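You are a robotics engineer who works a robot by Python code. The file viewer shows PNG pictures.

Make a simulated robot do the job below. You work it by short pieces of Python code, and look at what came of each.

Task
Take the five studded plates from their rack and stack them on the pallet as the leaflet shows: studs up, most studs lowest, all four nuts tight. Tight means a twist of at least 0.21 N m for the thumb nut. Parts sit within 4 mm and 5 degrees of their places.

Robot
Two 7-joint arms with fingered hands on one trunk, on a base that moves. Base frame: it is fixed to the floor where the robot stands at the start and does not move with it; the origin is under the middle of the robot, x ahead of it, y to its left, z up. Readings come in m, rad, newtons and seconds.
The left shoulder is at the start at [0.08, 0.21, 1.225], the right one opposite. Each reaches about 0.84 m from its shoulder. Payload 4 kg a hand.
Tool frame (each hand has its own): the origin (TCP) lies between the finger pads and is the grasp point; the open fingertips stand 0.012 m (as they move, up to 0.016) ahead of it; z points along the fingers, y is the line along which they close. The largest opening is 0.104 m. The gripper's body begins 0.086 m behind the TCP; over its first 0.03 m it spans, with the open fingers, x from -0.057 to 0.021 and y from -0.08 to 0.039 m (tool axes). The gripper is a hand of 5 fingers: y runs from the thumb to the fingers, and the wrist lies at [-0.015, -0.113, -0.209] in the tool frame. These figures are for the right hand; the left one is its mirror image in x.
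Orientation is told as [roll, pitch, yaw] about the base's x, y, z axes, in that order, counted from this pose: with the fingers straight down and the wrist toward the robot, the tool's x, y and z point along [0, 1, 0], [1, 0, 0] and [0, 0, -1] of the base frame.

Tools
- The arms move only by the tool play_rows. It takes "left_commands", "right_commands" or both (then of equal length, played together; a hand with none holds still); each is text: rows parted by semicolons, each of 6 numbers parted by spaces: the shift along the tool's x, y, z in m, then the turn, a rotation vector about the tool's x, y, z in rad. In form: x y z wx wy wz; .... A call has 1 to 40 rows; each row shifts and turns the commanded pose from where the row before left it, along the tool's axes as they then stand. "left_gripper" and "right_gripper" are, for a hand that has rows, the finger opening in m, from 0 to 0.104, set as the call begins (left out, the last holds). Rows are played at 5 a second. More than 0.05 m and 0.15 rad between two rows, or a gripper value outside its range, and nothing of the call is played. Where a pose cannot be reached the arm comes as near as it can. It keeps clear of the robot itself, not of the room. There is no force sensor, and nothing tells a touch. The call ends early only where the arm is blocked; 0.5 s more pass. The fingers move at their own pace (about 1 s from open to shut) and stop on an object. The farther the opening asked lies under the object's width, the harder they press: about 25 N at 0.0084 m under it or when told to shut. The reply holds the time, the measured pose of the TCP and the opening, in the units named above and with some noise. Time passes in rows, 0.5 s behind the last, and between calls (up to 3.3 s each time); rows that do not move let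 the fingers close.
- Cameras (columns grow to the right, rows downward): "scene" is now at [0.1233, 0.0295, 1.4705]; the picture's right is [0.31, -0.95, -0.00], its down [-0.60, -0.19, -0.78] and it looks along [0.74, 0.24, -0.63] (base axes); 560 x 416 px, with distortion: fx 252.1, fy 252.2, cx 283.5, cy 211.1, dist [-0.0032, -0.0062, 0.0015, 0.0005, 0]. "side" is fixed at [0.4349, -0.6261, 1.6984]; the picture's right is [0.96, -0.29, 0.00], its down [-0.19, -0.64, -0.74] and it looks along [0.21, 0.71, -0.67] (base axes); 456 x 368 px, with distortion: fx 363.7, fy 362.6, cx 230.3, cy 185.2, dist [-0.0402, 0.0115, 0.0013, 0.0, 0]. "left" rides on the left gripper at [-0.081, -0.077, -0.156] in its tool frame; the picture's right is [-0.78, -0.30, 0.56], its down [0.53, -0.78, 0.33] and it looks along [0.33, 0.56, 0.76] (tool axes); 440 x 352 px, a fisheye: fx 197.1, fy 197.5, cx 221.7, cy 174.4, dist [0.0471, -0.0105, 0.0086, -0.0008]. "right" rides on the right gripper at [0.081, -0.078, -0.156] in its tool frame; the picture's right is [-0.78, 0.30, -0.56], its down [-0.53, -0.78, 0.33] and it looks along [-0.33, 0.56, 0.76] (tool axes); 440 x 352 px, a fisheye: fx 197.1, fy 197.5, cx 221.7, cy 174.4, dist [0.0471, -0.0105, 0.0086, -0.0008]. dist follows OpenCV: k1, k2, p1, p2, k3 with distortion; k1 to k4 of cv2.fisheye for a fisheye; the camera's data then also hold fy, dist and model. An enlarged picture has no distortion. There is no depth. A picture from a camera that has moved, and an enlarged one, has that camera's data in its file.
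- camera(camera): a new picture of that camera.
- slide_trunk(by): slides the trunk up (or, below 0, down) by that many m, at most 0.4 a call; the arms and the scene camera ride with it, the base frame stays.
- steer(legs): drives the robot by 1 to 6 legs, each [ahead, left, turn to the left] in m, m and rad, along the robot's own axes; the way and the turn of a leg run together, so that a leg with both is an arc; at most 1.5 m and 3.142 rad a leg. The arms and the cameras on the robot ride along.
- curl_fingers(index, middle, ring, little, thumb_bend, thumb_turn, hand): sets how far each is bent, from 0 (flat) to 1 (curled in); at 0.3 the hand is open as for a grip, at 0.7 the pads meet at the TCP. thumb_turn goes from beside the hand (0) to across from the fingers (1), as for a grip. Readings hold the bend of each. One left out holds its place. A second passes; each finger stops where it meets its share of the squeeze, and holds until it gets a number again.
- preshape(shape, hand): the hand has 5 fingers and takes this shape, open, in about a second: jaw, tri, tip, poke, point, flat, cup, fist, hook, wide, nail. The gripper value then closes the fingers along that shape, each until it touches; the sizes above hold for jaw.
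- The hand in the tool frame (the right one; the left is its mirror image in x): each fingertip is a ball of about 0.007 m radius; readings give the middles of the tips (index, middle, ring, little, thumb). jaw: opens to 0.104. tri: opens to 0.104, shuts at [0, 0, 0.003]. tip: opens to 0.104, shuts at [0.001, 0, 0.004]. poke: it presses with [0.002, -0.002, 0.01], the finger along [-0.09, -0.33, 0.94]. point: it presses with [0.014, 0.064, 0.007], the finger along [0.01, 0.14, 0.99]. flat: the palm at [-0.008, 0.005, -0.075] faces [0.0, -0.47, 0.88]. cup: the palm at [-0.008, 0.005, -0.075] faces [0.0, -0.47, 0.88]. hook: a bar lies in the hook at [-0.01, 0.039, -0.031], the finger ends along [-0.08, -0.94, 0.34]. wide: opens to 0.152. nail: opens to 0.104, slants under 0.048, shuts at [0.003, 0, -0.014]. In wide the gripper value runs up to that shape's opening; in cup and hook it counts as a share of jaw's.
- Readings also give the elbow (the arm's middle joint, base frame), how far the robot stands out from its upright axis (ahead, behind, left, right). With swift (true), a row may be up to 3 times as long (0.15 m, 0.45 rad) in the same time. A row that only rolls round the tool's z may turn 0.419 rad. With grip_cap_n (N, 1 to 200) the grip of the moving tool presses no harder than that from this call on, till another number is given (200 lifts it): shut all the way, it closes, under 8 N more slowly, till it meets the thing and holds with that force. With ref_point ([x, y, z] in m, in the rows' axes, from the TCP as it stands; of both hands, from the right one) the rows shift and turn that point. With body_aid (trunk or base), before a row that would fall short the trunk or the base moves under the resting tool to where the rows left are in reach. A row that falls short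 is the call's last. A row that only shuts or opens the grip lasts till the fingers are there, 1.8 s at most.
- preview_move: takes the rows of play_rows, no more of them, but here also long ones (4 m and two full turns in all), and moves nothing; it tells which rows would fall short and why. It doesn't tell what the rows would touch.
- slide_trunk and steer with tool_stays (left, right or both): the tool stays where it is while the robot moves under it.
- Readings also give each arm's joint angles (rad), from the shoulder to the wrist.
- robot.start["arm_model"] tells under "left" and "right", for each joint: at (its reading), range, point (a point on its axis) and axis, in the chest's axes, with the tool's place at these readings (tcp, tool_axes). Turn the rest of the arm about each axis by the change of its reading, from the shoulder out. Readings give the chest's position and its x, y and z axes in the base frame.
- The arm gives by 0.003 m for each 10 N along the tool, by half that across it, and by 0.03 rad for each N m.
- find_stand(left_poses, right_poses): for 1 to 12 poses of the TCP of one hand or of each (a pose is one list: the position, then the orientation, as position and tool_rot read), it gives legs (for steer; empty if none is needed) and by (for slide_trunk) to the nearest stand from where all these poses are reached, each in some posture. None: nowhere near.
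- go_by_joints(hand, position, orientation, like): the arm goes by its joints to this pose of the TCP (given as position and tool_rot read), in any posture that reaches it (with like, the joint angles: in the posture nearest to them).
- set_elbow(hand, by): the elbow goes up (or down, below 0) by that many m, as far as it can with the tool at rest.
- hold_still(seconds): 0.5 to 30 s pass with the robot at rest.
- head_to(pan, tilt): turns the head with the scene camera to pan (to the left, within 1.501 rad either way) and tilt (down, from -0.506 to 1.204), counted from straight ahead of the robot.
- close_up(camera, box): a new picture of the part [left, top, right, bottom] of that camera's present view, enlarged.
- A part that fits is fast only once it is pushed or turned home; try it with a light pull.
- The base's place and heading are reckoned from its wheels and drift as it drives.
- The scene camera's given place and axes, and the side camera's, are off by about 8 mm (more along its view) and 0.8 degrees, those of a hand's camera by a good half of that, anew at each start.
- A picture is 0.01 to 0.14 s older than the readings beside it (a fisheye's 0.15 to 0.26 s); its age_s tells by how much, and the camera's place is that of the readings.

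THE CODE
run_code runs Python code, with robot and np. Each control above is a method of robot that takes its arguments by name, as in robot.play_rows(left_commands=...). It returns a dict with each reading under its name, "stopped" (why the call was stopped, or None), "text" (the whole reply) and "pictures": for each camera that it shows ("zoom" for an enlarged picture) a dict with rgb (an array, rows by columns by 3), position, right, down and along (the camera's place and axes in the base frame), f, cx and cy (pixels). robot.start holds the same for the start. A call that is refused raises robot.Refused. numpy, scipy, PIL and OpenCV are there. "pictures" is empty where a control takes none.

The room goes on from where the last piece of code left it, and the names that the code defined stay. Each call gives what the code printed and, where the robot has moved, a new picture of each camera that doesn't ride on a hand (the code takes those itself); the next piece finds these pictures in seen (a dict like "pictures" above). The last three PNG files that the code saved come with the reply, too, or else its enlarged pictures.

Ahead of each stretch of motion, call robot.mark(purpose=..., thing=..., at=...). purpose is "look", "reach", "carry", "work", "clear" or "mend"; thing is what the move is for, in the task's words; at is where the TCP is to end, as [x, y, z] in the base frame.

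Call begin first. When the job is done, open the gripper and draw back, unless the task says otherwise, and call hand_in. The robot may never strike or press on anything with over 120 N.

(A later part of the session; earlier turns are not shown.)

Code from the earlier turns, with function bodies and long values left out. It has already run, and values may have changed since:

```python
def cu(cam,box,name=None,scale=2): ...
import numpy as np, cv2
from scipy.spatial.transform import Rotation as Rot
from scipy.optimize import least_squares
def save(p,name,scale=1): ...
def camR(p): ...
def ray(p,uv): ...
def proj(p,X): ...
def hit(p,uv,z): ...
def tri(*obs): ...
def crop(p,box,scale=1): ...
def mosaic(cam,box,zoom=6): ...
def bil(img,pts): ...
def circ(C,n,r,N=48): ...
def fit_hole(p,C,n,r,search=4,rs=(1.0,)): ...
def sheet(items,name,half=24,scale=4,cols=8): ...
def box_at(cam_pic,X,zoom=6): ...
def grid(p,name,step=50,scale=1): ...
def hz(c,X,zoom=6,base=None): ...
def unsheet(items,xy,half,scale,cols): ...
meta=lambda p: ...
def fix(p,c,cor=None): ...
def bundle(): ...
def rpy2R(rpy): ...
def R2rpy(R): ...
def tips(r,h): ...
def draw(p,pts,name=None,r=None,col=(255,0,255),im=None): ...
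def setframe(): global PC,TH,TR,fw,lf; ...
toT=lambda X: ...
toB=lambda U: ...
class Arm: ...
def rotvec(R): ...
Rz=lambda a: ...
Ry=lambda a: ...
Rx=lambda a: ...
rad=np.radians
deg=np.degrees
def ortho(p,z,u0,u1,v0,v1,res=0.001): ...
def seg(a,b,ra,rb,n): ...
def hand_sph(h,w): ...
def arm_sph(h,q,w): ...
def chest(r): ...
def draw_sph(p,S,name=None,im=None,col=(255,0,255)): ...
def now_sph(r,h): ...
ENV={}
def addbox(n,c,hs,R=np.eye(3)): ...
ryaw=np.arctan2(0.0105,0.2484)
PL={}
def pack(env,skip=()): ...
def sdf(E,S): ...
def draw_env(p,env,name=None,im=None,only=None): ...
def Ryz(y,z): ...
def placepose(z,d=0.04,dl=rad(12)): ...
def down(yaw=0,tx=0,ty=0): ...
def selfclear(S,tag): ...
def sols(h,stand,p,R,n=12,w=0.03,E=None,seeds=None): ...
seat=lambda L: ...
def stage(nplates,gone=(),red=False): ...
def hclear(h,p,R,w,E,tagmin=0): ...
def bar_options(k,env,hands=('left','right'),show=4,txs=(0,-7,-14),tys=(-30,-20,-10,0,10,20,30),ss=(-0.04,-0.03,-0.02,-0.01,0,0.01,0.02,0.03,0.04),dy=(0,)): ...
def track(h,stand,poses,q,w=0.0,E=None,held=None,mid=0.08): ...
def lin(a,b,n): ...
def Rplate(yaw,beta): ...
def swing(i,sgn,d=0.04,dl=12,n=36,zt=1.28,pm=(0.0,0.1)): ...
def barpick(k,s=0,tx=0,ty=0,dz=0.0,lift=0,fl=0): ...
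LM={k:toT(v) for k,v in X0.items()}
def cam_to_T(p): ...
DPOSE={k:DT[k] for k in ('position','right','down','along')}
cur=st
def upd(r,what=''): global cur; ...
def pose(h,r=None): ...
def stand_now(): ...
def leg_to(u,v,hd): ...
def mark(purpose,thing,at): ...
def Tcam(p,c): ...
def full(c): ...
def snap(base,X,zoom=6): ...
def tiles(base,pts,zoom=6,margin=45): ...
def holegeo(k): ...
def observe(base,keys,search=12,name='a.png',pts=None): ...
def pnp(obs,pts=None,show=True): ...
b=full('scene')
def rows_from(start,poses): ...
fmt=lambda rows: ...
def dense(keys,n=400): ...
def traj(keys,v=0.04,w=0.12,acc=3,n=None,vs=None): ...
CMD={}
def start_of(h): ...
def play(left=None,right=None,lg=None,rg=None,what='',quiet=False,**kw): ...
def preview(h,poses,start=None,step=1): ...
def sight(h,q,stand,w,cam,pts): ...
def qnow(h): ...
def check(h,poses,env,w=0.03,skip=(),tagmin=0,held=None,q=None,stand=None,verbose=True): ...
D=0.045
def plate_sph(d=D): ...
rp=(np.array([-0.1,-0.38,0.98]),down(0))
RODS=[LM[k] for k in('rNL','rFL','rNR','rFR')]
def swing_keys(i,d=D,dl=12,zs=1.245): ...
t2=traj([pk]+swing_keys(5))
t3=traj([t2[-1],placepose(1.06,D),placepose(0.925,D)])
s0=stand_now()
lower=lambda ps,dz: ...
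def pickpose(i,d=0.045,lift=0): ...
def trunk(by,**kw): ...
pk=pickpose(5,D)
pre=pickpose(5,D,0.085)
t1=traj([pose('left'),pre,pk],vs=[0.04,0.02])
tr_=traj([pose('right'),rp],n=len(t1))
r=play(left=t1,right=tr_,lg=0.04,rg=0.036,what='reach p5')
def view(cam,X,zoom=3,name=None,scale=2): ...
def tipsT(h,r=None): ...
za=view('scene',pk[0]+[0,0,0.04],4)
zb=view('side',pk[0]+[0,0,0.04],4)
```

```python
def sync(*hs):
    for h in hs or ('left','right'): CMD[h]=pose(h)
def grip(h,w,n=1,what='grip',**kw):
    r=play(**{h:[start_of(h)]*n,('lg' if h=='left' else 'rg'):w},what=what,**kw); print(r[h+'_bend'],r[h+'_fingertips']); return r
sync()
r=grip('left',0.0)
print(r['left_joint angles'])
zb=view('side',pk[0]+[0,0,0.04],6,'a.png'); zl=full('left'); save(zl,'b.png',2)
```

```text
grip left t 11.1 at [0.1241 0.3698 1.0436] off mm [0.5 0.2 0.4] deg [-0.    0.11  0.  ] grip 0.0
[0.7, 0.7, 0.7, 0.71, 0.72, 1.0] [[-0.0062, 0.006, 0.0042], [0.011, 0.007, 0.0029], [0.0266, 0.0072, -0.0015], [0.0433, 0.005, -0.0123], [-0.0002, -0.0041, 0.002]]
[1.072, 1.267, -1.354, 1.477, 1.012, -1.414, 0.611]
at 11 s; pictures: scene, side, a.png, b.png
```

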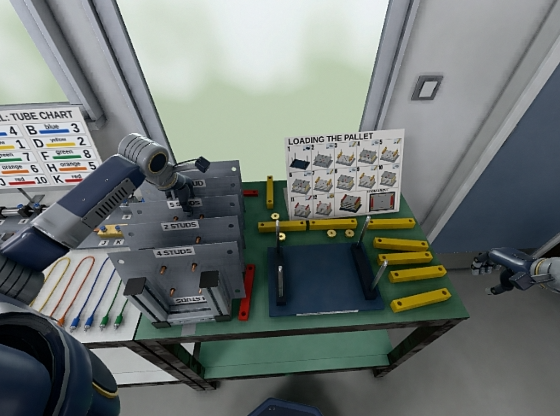

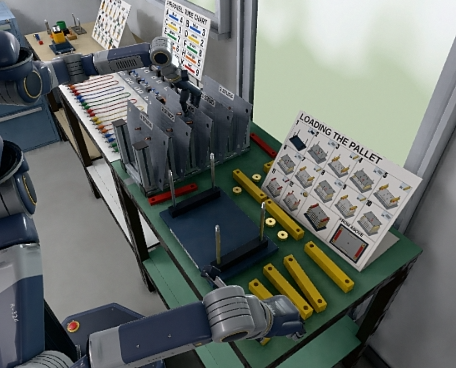

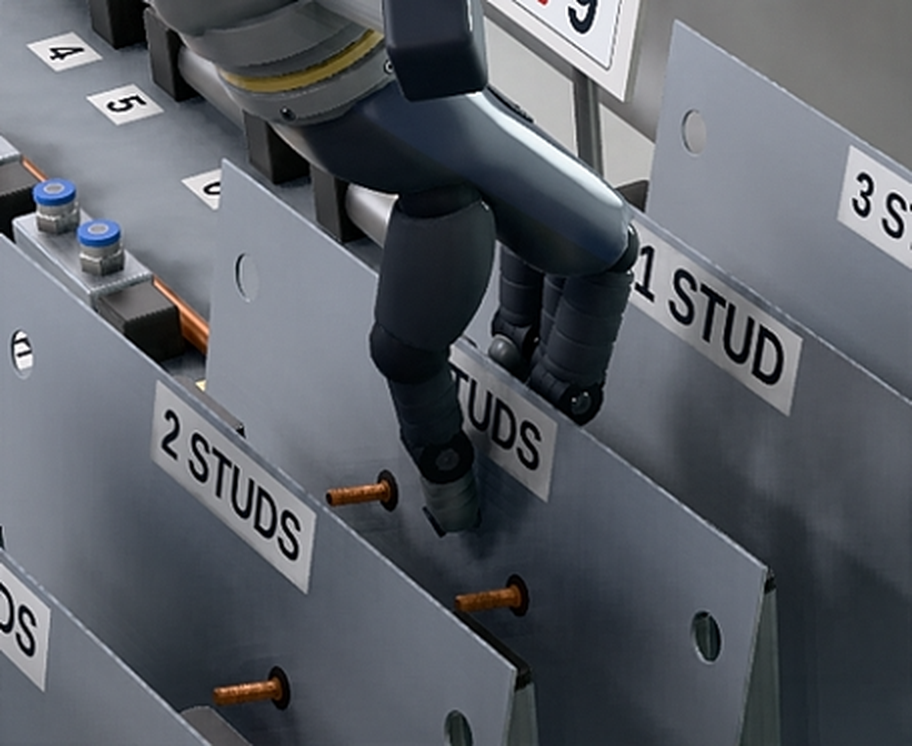

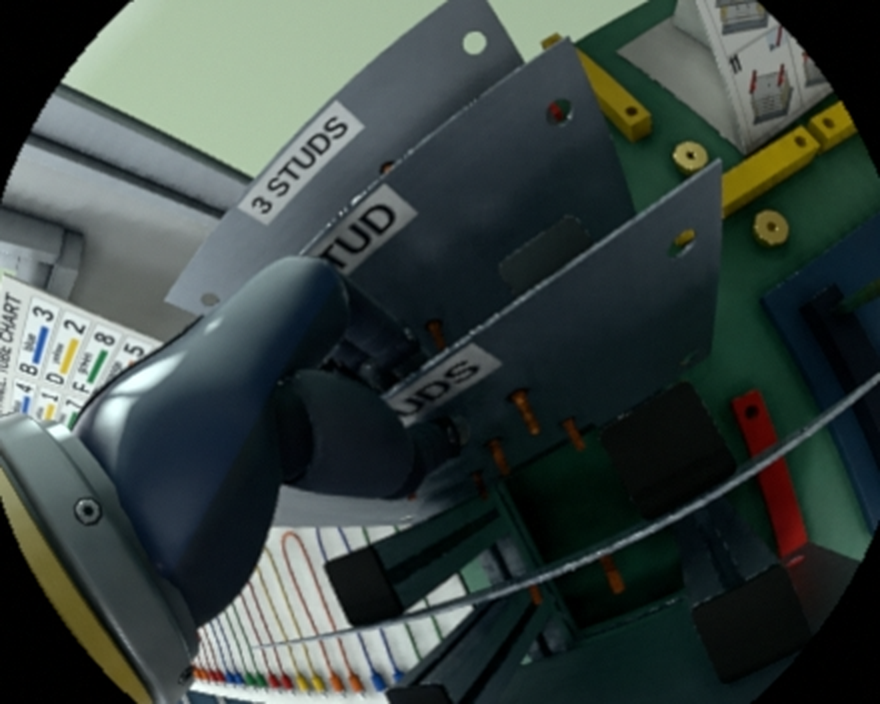

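```python
gp=pose('left')
INH=(gp[1].T@(PL[5][0]-gp[0]),gp[1].T@PL[5][1])   # plate in the tool frame
print(INH[0].round(4),INH[1].round(3))
keys=swing_keys(5)
mark('carry','plate with 5 studs',placepose(0.915,D)[0])
t2=traj([start_of('left')]+keys[:2],v=0.03,acc=4)
check('left',t2,ENV,0.0,skip=('plate5','studs5'),held=plate_sph())
r=play(left=t2,what='lift p5'); print(r['left_bend'],r['left_fingertips'])
HOL=np.array([[a*0.06975,b*0.1244,0] for a in(1,-1) for b in (1,-1)])
def plate_now(inh=None):
    p,R=pose('left'); inh=inh or INH; return p+R@inh[0],R@inh[1]
c,Rp=plate_now()
za=view('scene',c,2.5); zb=view('side',c,3)
draw(crop(za,[0,0,560,414],2),c+HOL@Rp.T,'a.png',0.0065); draw(crop(zb,[0,0,456,373],2),c+HOL@Rp.T,'b.png',0.0065)
```

```text
[ 0.0021 -0.0011  0.0572] [[ 0.002  1.    -0.006]
 [-0.001 -0.006 -1.   ]
 [-1.     0.002  0.001]]
left 10 rows; ik err 0.0000 at 9; joint margin 0.47 at 8; self 0.320; {0: (0.017, 'post31', 0), 1: (0.034, 'post31', 0), 2: (0.08, 'plate2', 0), 3: (0.127, 'plate2', 0), 4: (0.115, 'plate4', 0), 5: (0.139, 'plate4', 0), 9: (0.001, 'post2-1', 0)}
lift p5 left t 13.6 at [0.1424 0.3706 1.2194] off mm [ 0.   1.6 -1.9] deg [-0.18  0.24  0.34] grip 0.0
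[0.7, 0.71, 0.71, 0.72, 0.73, 1.0] [[-0.0072, 0.0059, 0.0034], [0.0109, 0.0056, 0.0034], [0.0268, 0.0063, -0.0004], [0.0423, 0.0045, -0.0123], [-0.0006, -0.005, 0.0019]]
at 14 s; pictures: scene, side, a.png, b.png
```

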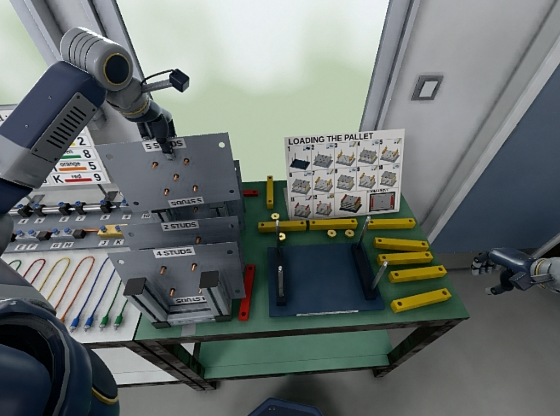

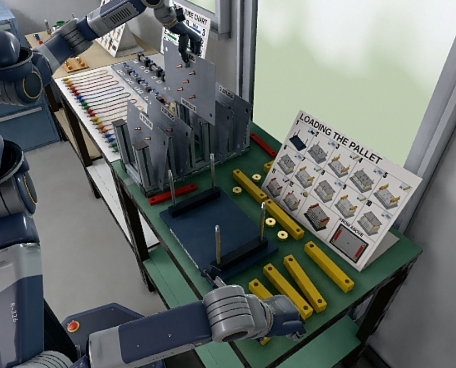

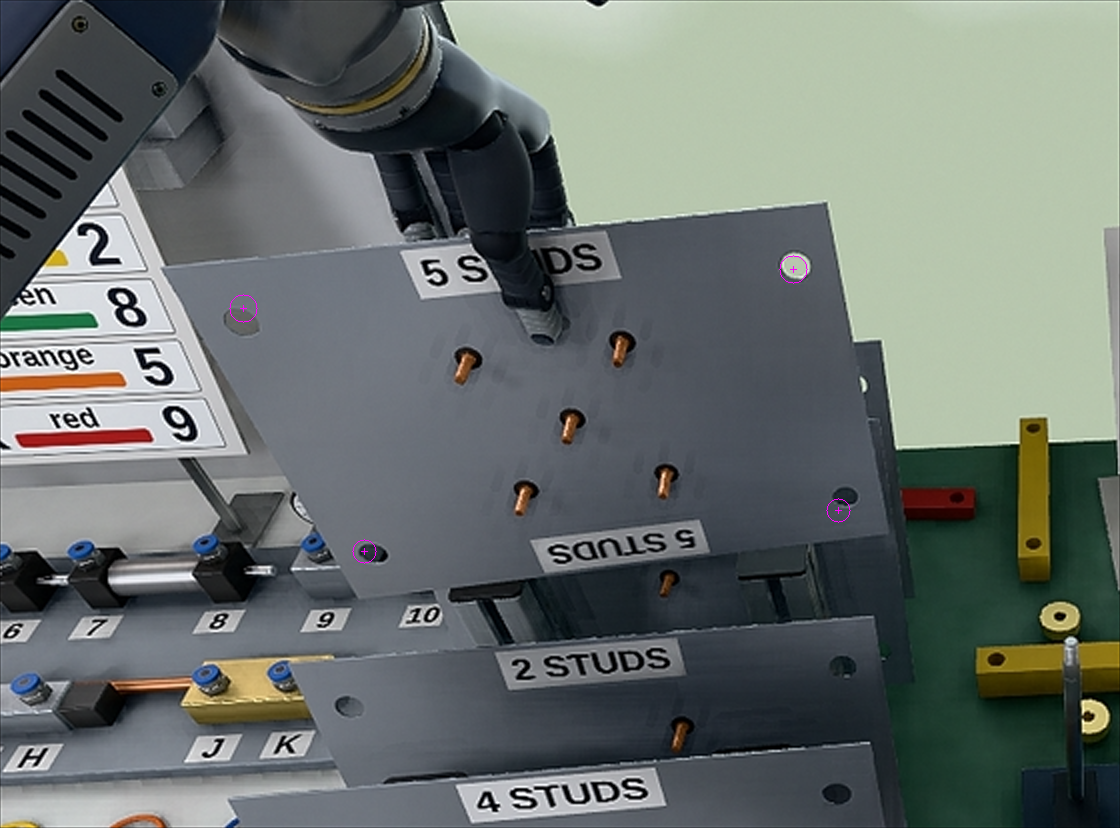

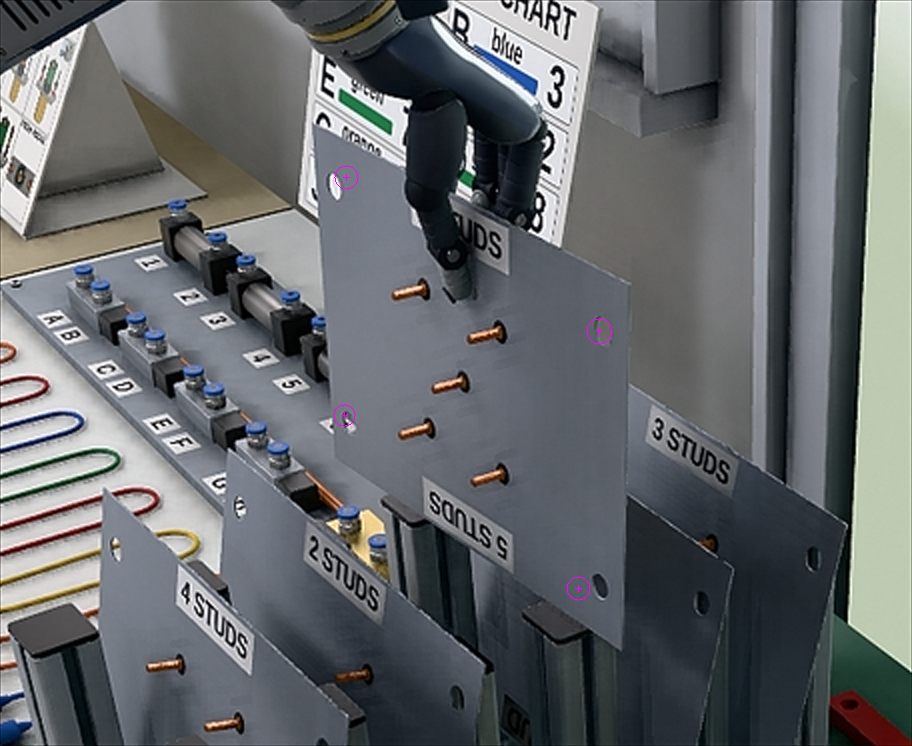

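```python
def fit_pose(obs,c,R,model,prior=None):
    f=lambda d:np.concatenate([proj(z,c+d[:3]+Rot.from_rotvec(d[3:]).as_matrix()@R@model[i])-uv for i,z,uv in obs]+([d/prior] if prior is not None else []))
    s=least_squares(f,np.zeros(6),loss='soft_l1',f_scale=1.0,x_scale=0.001)
    return c+s.x[:3],Rot.from_rotvec(s.x[3:]).as_matrix()@R,np.abs(s.fun[:2*len(obs)]).reshape(-1,2).max(1).round(1)
def measure(c,R,model,r_,use,search=10,name='a.png',bases=None,prior=None,half=32):
    obs=[]; items=[]
    for cam,idx in use.items():
        base=(bases or {}).get(cam) or full(cam); X=[c+R@model[i] for i in idx]
        for i,z,x in zip(idx,tiles(base,X,margin=search+35),X):
            uv,sc,_=fit_hole(z,x,R[:,2],r_,search); obs.append((i,z,uv))
            items.append((z,uv,'%s%d %.0f'%(cam[:2],i,sc),[proj(z,circ(x,R[:,2],r_,16))-proj(z,x)+uv,[proj(z,x)]]))
    if name: sheet(items,name,half=half,scale=3,cols=8)
    c2,R2,res=fit_pose(obs,c,R,model,prior); print('res px',res)
    measure.obs=obs
    return c2,R2
def inhand(h,c,R):
    p,Rt=pose(h); return Rt.T@(c-p),Rt.T@R
Z2=lambda z:crop(z,[0,0,z['rgb'].shape[1],z['rgb'].shape[0]],2)
A2,B2=Z2(za),Z2(zb)
c1,R1,res=fit_pose([(0,A2,(241,322)),(1,A2,(796,266)),(2,A2,(373,553)),(3,A2,(845,497)),(0,B2,(335,186)),(1,B2,(602,330)),(2,B2,(348,424)),(3,B2,(600,587))],c,Rp,HOL); print(res)
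c1,R1=measure(c1,R1,HOL,0.0065,{'scene':[0,1,2,3],'side':[0,1,2,3]},6)
INH0=(np.array([0.003,0,0.0545]),np.array([[0,1,0],[0,0,-1],[-1,0,0.]]))
def report(c,R):
    global INH
    INH=inhand('left',c,R); print('plate centre',c.round(4),'in hand',INH[0].round(4),'turned in hand deg',deg(rotvec(INH[1]@INH0[1].T)).round(2),'TCP on plate',(-INH[1].T@INH[0]).round(4))
report(c1,R1)
```

```text
[1.6 0.5 0.5 0.1 0.9 1.1 2.2 1.9]
res px [0.6 0.4 0.3 0.9 1.1 0.8 0.5 0.3]
plate centre [0.1347 0.3697 1.1616] in hand [-0.0004  0.0006  0.0583] turned in hand deg [-3.97 -0.84 -2.83] TCP on plate [ 0.0582 -0.0005 -0.0034]
at 14 s; pictures: a.png
```

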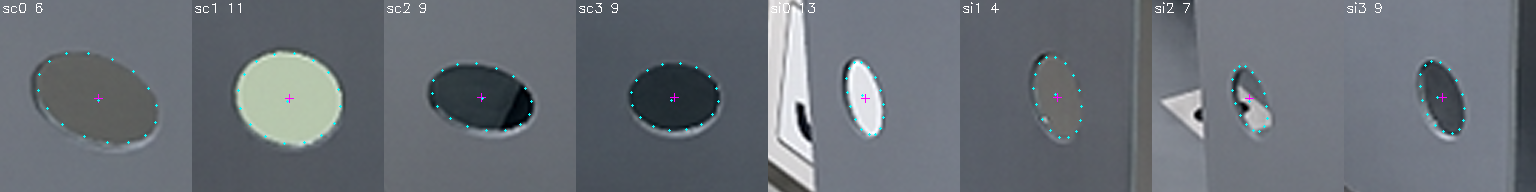

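```python
def held_plate(droop,d=0.041):
    g=plate_sph(d); g[:,:3]=g[:,:3]@Rx(-rad(droop)).T; return g
k2=[(np.array([0.137,0.32,1.25]),Rplate(rad(-4),rad(8))),(np.array([0.07,0.18,1.25]),Rplate(rad(-35),rad(12))),(np.array([0.0,0.09,1.235]),Rplate(rad(-90),rad(30))),(np.array([-0.03,0.05,1.215]),Rplate(rad(-125),rad(54)))]
t=traj([start_of('left')]+k2,v=0.033,w=0.11,acc=4)
for dr in (3,10,25): check('left',t[2:],ENV,0.0,skip=('plate5','studs5'),held=held_plate(dr),tagmin=4)
pv=preview('left',t)['text']; print(pv[:200])
assert pv.startswith('every')
r=play(left=t,what='swing p5'); print(r['left_bend'],r['left_fingertips'],r['left_joint angles'])
c,Rp=plate_now()
za=view('scene',c,2); zb=view('side',c,2.5)
A2,B2=Z2(za),Z2(zb)
draw(A2,c+HOL@Rp.T,'a.png',0.0065); draw(B2,c+HOL@Rp.T,'b.png',0.0065); save(full('left'),'c.png',2)
```

```text
left 25 rows; ik err 0.0000 at 22; joint margin 0.12 at 23; self 0.218; {4: (0.215, 'plate4', 0), 5: (0.205, 'plate4', 0), 9: (0.011, 'plate2', 6)}
left 25 rows; ik err 0.0000 at 22; joint margin 0.12 at 23; self 0.218; {4: (0.215, 'plate4', 0), 5: (0.205, 'plate4', 0), 9: (0.027, 'plate2', 6)}
left 25 rows; ik err 0.0000 at 22; joint margin 0.12 at 23; self 0.218; {4: (0.215, 'plate4', 0), 5: (0.205, 'plate4', 0), 9: (0.017, 'plate1', 0)}
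every row is in reach
left fingertips at the last pose, as now bent (base frame): [[0.547, 0.115, 1.208], [0.564, 0.108, 1.209], [0.578, 0.1, 1.211], [0.59, 0.088, 1.22], [0.554, 0.117, 1.218]]
swing p5 left t 20.1 at [-0.028   0.0506  1.2146] off mm [ 2.   0.6 -0.4] deg [-0.12  0.17  0.17] grip 0.0
[0.7, 0.71, 0.71, 0.71, 0.72, 1.0] [[-0.0059, 0.0064, 0.0045], [0.011, 0.0057, 0.0017], [0.0278, 0.0043, 0.0002], [0.0426, 0.0033, -0.0123], [-0.0003, -0.0047, 0.0019]] [-0.105, 1.857, -1.536, 1.159, 1.627, -1.943, -0.709]
at 20 s; pictures: scene, side, a.png, b.png, c.png
```

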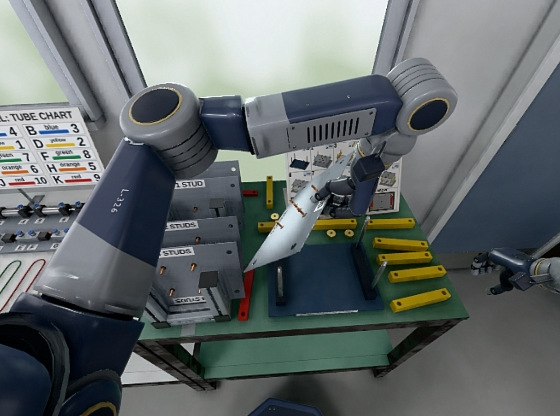

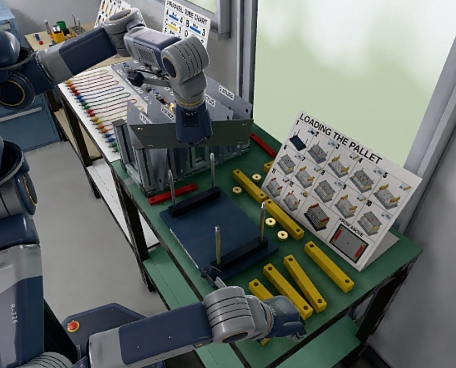

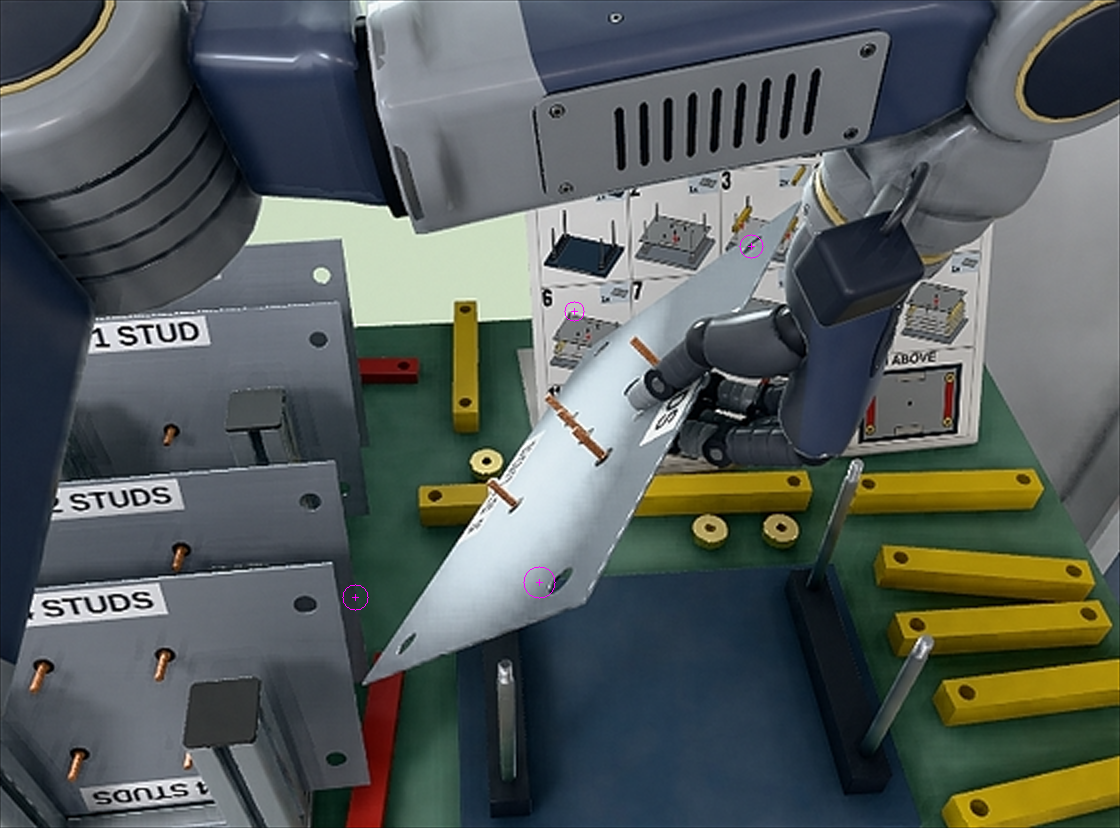

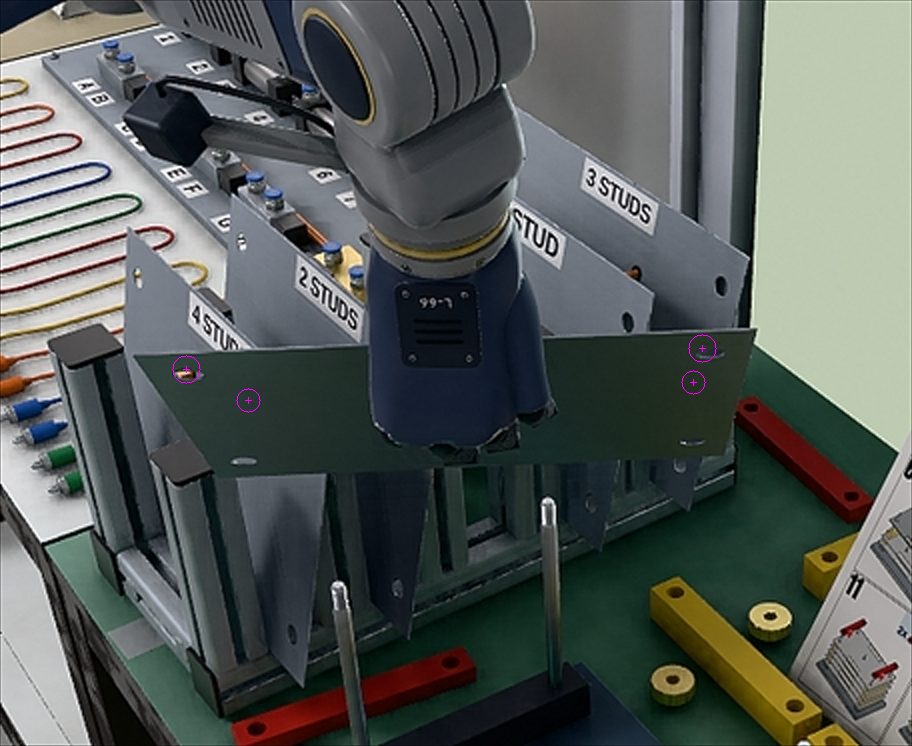

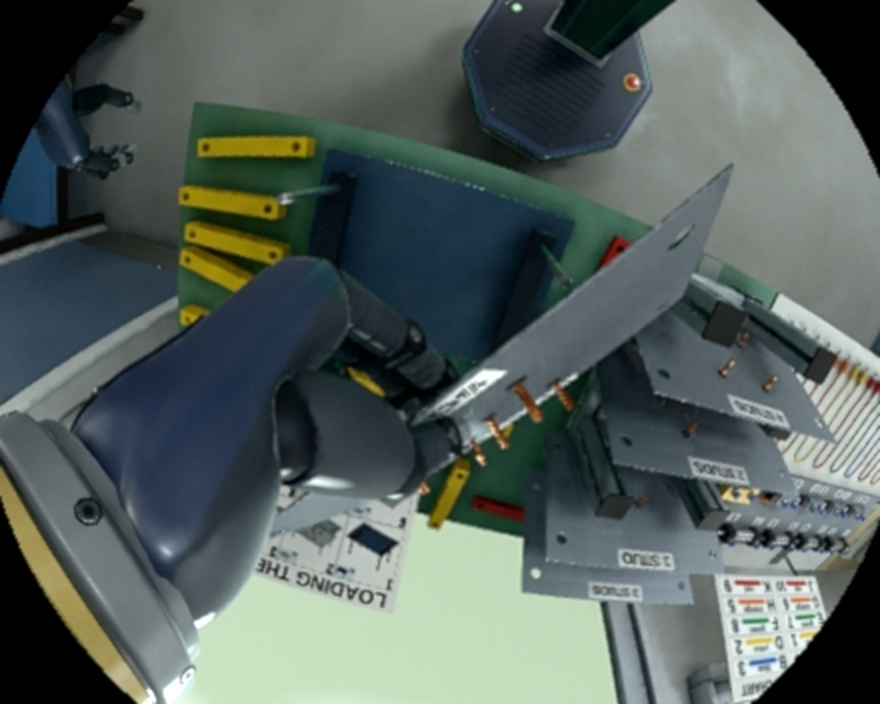

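```python
c1,R1,res=fit_pose([(0,A2,(752,245)),(1,A2,(560,580)),(2,A2,(601,348)),(3,A2,(406,644)),(0,B2,(709,355)),(1,B2,(188,374)),(2,B2,(692,442)),(3,B2,(244,461))],c,Rp,HOL); print(res)
report(c1,R1)
print('plate tilt from vertical',deg(np.arccos(R1[2,0])))
z=view('scene',pose('left')[0]+[0,-0.02,0.02],6)
p,R=pose('left'); S,tag=hand_sph('left',0.0)
save(Z2(z),'a.png'); draw_sph(Z2(z),np.c_[S[:,:3]@R.T+p,S[:,3]][tag<2],'b.png')
print(R.T@(z['position']-p))
```

```text
[3.  0.9 2.9 0.7 1.5 1.3 0.7 1.2]
plate centre [-0.0088  0.0759  1.1684] in hand [0.0013 0.0185 0.0529] turned in hand deg [-16.58  -2.77  -3.32] TCP on plate [ 0.0559 -0.0033  0.0028]
plate tilt from vertical 37.198778740495676
[-0.32863272 -0.20177765 -0.30695367]
at 20 s; pictures: a.png, b.png
```

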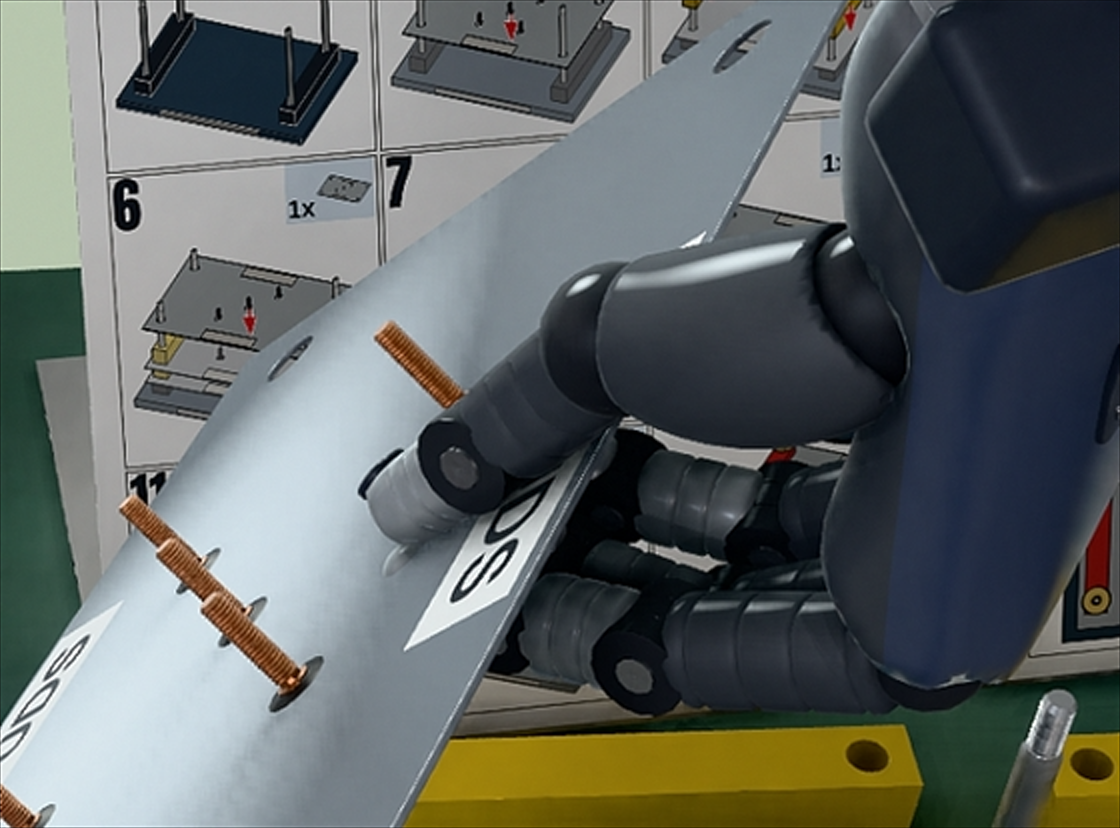

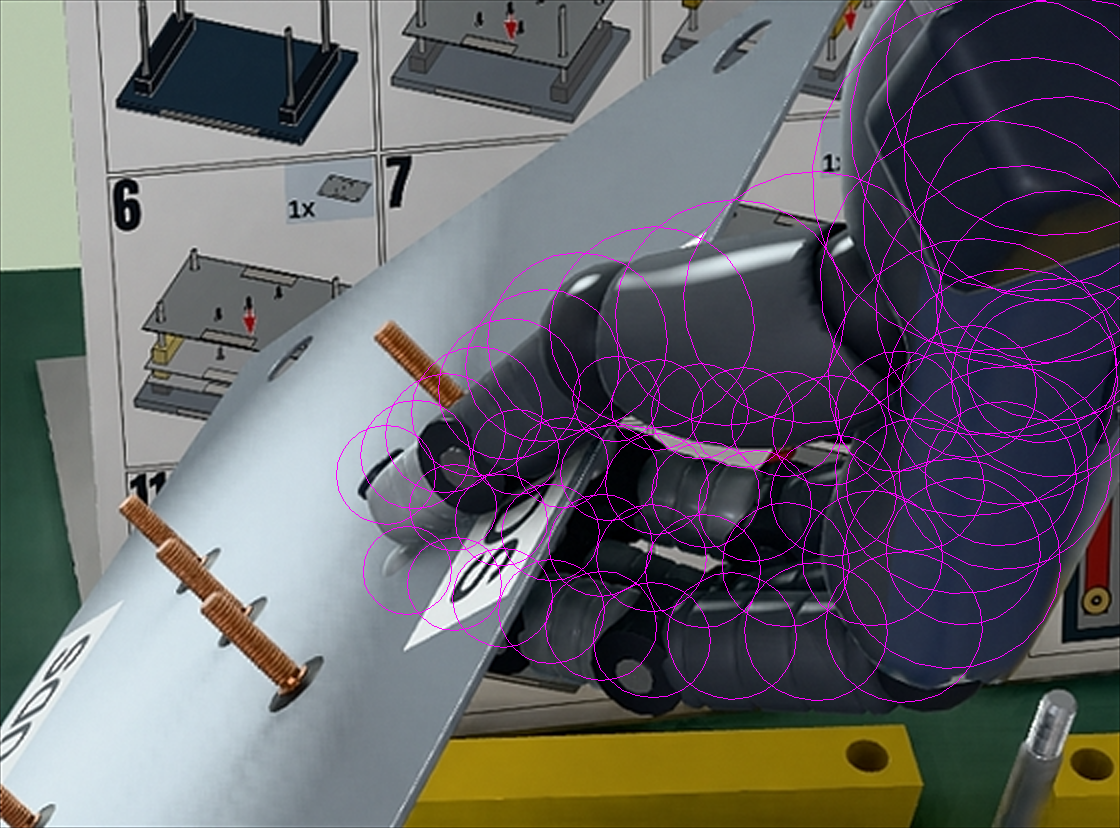

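```python
k3=[(np.array([-0.045,0.02,1.17]),Rplate(rad(-158),rad(88))),(np.array([-0.057,0.0,1.10]),Rplate(-np.pi,rad(112)))]
t=traj([start_of('left')]+k3,v=0.03,w=0.1,acc=4)
for dr in (17,25,35): check('left',t,ENV,0.0,skip=('plate5','studs5'),held=held_plate(dr),tagmin=0)
pv=preview('left',t+[placepose(0.93,0.042,rad(22))])['text']; print(pv[:200])
assert pv.startswith('every')
r=play(left=t,what='swing p5'); print(r['left_bend'],r['left_fingertips'],r['left_joint angles'])
INH=(Rx(rad(-5))@INH[0],Rx(rad(-5))@INH[1])
c,Rp=plate_now()
za=view('scene',c,2.5); zb=view('side',c,2.5)
A2,B2=Z2(za),Z2(zb)
draw(A2,c+HOL@Rp.T,'a.png',0.0065); draw(B2,c+HOL@Rp.T,'b.png',0.0065); save(full('right'),'c.png',2)
```

```text
left 18 rows; ik err 0.0000 at 17; joint margin 0.09 at 17; self 0.071; {0: (0.07, 'rodNR', 17), 1: (0.069, 'rodNR', 17), 2: (0.138, 'rodNR', 17), 3: (0.166, 'rodNL', 17), 4: (0.18, 'rodNL', 17), 5: (0.206, 'plate4', 17), 9: (0.021, 'plate4', 4)}
left 18 rows; ik err 0.0000 at 17; joint margin 0.09 at 17; self 0.071; {0: (0.07, 'rodNR', 17), 1: (0.069, 'rodNR', 17), 2: (0.138, 'rodNR', 17), 3: (0.166, 'rodNL', 17), 4: (0.18, 'rodNL', 17), 5: (0.206, 'plate4', 17), 9: (0.007, 'plate4', 6)}
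left 18 rows; ik err 0.0000 at 17; joint margin 0.09 at 17; self 0.071; {0: (0.07, 'rodNR', 17), 1: (0.069, 'rodNR', 17), 2: (0.138, 'rodNR', 17), 3: (0.166, 'rodNL', 17), 4: (0.18, 'rodNL', 17), 5: (0.206, 'plate4', 17), 9: (0.01, 'plate4', 7)}
every row is in reach
left fingertips at the last pose, as now bent (base frame): [[0.546, 0.065, 0.926], [0.549, 0.048, 0.926], [0.552, 0.031, 0.927], [0.546, 0.013, 0.922], [0.542, 0.057, 0.936]]
swing p5 left t 24.2 at [-0.0575 -0.0015  1.0999] off mm [-0.5 -1.5 -0.1] deg [0.33 0.24 0.36] grip 0.0
[0.7, 0.71, 0.71, 0.72, 0.72, 1.0] [[-0.0071, 0.0072, 0.0041], [0.0105, 0.0067, 0.0026], [0.0278, 0.0043, 0.0002], [0.0432, 0.0025, -0.0122], [-0.0007, -0.0046, 0.0016]] [-0.578, 1.616, -2.346, 1.559, 0.82, -1.866, -0.579]
at 24 s; pictures: scene, side, a.png, b.png, c.png
```

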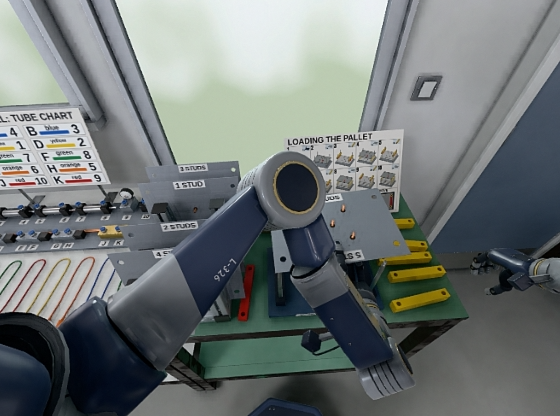

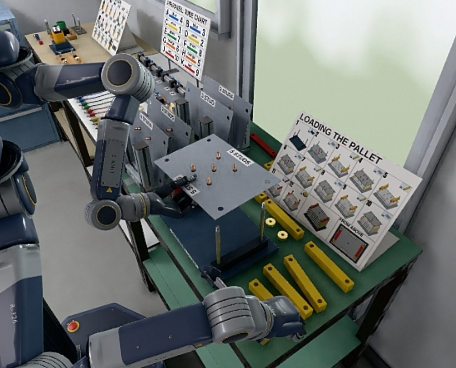

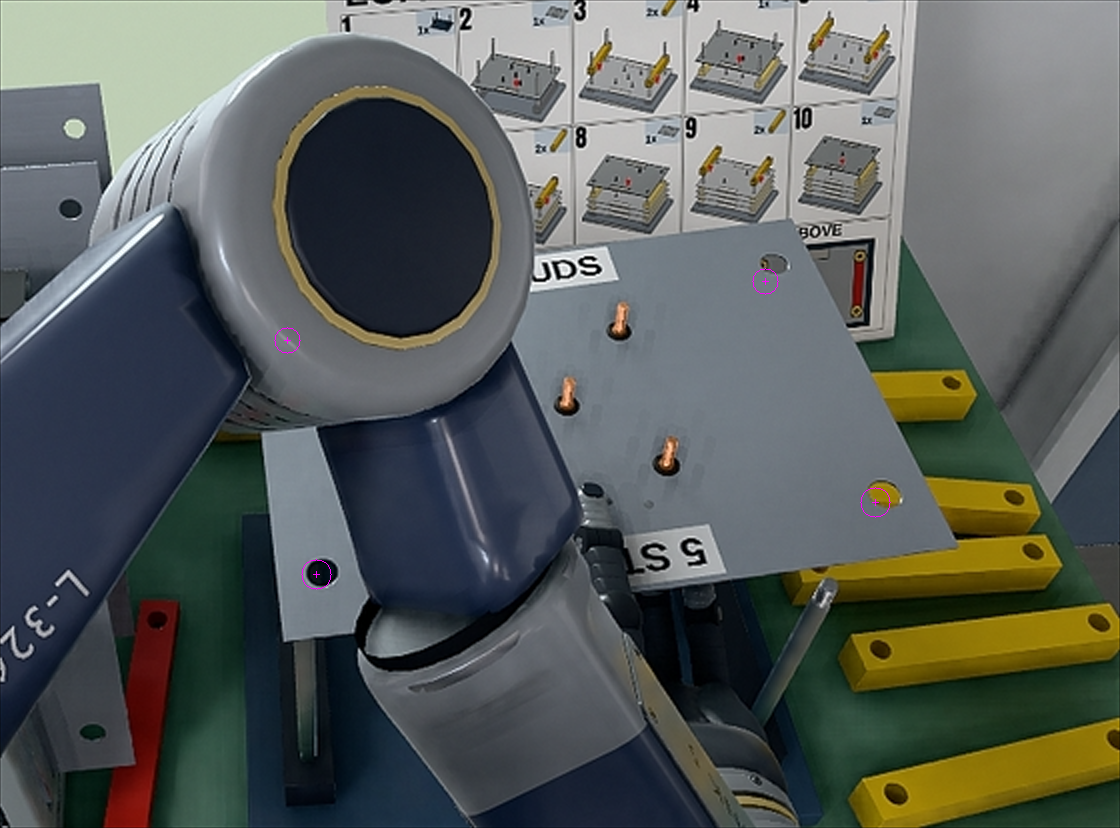

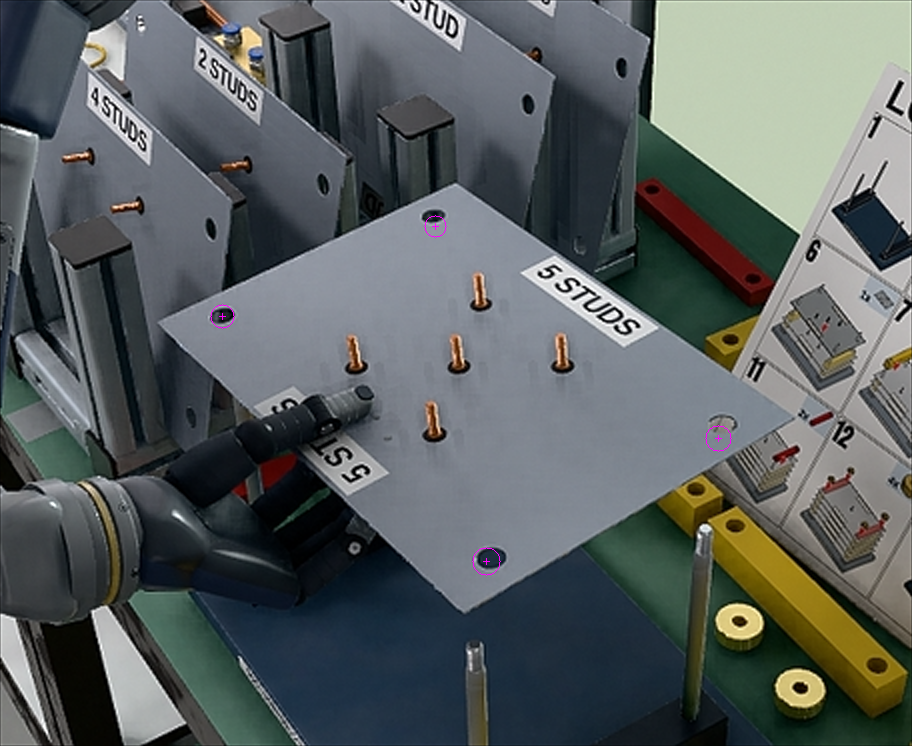

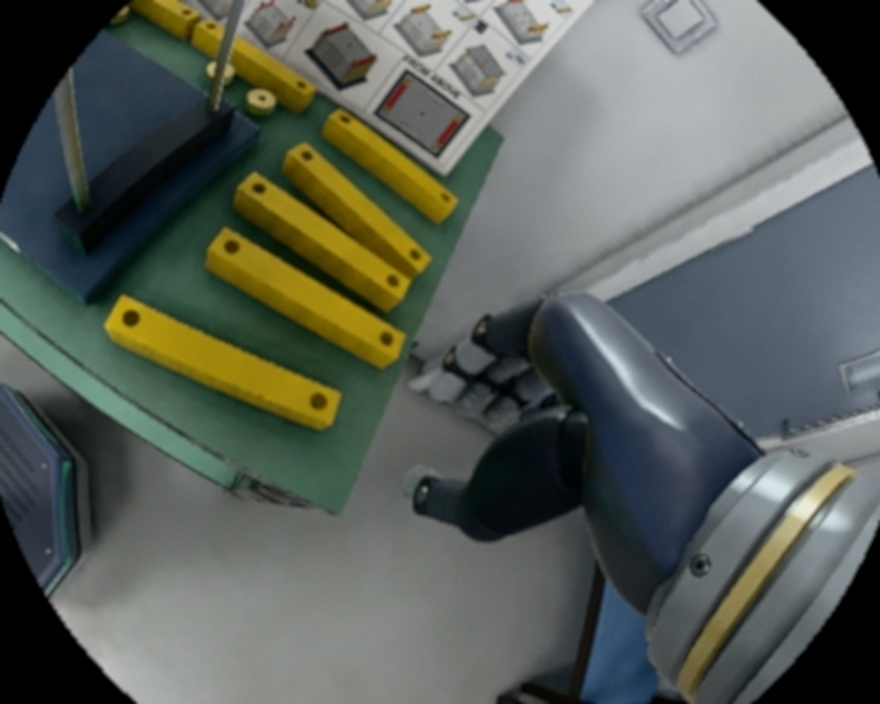

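```python
def moved(z,d):
    q=dict(z); q['position']=z['position']+d[:3]; R=Rot.from_rotvec(d[3:]).as_matrix()
    for k in('right','down','along'): q[k]=R@z[k]
    return q
def snap(base,X,zoom=6):
    z=Tcam(robot.close_up(camera=base['cam'],box=box_at(base,X,zoom))['pictures']['zoom'],base['cam'])
    if base.get('pinned'):
        for k in('position','right','down','along'): z[k]=base[k]
    return z
def visible(cam_pos,X,extra=None):
    s=stand_now()
    return np.minimum(sight('left',qnow('left'),s,cur['left_grip_width'],cam_pos,X),sight('right',qnow('right'),s,cur['right_grip_width'],cam_pos,X))
def pin(keys,cam='scene',search=6,name=None,maxres=1.5):
    b=full(cam); b['pinned']=True
    H,W=b['rgb'].shape[:2]
    keys=[k for k,v in zip(keys,visible(b['position'],[LM[k] for k in keys])) if v>0.0 and 8<proj(b,LM[k])[0]<W-8 and 8<proj(b,LM[k])[1]<H-8]
    obs=observe(b,keys,search,name); d=pnp(obs); print(keys)
    b=moved(b,d); pin.d=d; return b
bs=pin(['Y3b','Y4b','Y5b','Y6a','Y6b','Y7a','Y7b','R1a','R1b','p4BR','p3TR','p1TR','p4TL','p2TR'],name='b.png')
c1,R1,res=fit_pose([(0,A2,(885,493)),(1,A2,(321,573)),(2,A2,(774,264)),(0,B2,(491,558)),(1,B2,(222,315)),(2,B2,(723,423)),(3,B2,(434,216))],c,Rp,HOL); print(res)
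c1,R1=measure(c1,R1,HOL,0.0065,{'scene':[0,1,2],'side':[0,1,2,3]},5,bases={'scene':bs})
report(c1,R1)
RP=Rz(np.pi)   # wanted plate axes
print('plate off level/yaw deg',deg(rotvec(R1@RP.T)).round(2)); print((c1+HOL@R1.T).round(4))
```

```text
camera shift mm [ 0.6 -0.2 -1. ] turn deg [ 0.017 -0.016  0.027] res [0.2 0.1 0.1 0.2 0.2 0.3 0.2 0.1]
['Y3b', 'Y4b', 'Y5b', 'Y6a', 'Y6b', 'Y7a', 'Y7b', 'R1a']
[0.3 3.2 0.6 0.8 0.7 0.6 0.4]
res px [0.4 2.  1.7 0.6 0.4 1.  0.8]
plate centre [-0.0016 -0.0048  1.1038] in hand [0.0037 0.0171 0.0533] turned in hand deg [-19.1   -3.52  -3.3 ] TCP on plate [ 0.0557 -0.0066 -0.001 ]
plate off level/yaw deg [-3.54 -2.66  3.17]
[[-0.0645 -0.1328  1.1085]
 [-0.0779  0.1152  1.0928]
 [ 0.0747 -0.1248  1.1147]
 [ 0.0613  0.1231  1.099 ]]
at 24 s; pictures: b.png, a.png
```

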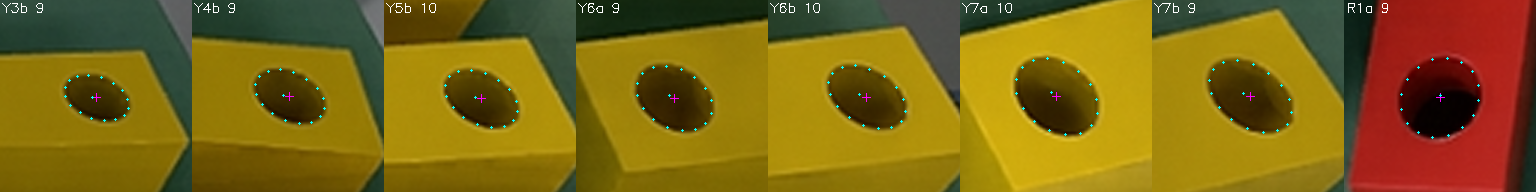

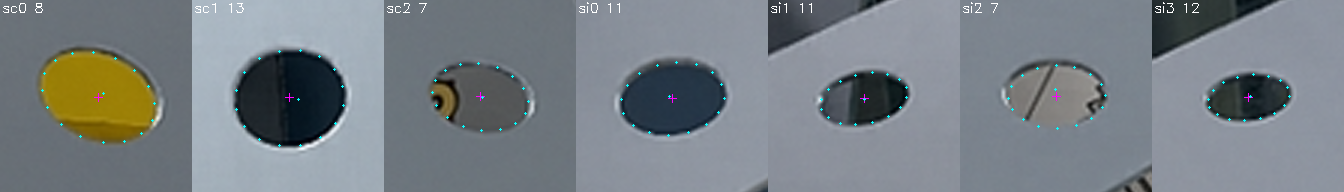

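```python
def hand_for(c,R,inh): Rt=R@inh[1].T; return c-Rt@inh[0],Rt
sync('left')
tg=hand_for(np.array([0,0,1.056]),RP,INH)
t=traj([start_of('left'),(tg[0]+[0,0,0.018],tg[1]),tg],v=0.02,w=0.06,acc=3)
check('left',t,ENV,0.0,skip=('plate5','studs5'))
r=play(left=t,what='align p5')
SL=['Y3b','Y4b','Y5b','Y6a','Y6b','Y7a','Y7b','R1a','R1b','p4BR','p3TR','p1TR','p4TL','p2TR','R2b']
def measure_plate(search=8,sl=None):
    bs=pin(sl or SL); c,Rp=plate_now(); X=c+HOL@Rp.T
    use={'scene':[i for i,v in enumerate(visible(bs['position'],X)) if v>-0.004],'side':[i for i,v in enumerate(visible(DPOSE['position'],X)) if v>-0.004]}
    c1,R1=measure(c,Rp,HOL,0.0065,use,search,bases={'scene':bs},half=48); report(c1,R1)
    print('plate off level/yaw deg',deg(rotvec(R1@RP.T)).round(2)); X=c1+HOL@R1.T
    print('holes - rod tips mm',((X-np.array([LM[k] for k in('rNR','rNL','rFR','rFL')]))*1000).round(1).tolist())
    return c1,R1
c1,R1=measure_plate()
```

```text
left 6 rows; ik err 0.0000 at 5; joint margin 0.12 at 5; self 0.065; {0: (0.069, 'rodNR', 0), 1: (0.068, 'rodNR', 0), 2: (0.138, 'rodNR', 0), 3: (0.149, 'rodNL', 5), 4: (0.143, 'rodNL', 5), 5: (0.162, 'plate4', 5)}
align p5 left t 25.8 at [-0.0529  0.0083  1.0542] off mm [ 2.8  1.7 -0.8] deg [-0.2  -0.29  0.09] grip 0.0
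camera shift mm [ 0.6 -1.  -0.5] turn deg [ 0.059 -0.004  0.046] res [0.2 0.1 0.1 0.2 0.3 0.4 0.4 0.2 0.1]
['Y3b', 'Y4b', 'Y5b', 'Y6a', 'Y6b', 'Y7a', 'Y7b', 'R1a', 'p3TR']
res px [1.2 4.4 0.3 0.4 0.3 0.1]
plate centre [ 2.0000e-03 -4.0000e-04  1.0556e+00] in hand [0.0059 0.0166 0.0528] turned in hand deg [-19.05  -2.42  -5.33] TCP on plate [ 0.0551 -0.0074 -0.0009]
plate off level/yaw deg [-2.01 -0.25 -1.34]
holes - rod tips mm [[-0.9, 1.1, 13.1], [4.9, 1.3, 4.2], [-0.9, -1.8, 13.6], [4.9, -2.1, 4.9]]
at 26 s; pictures: scene, side, a.png
```

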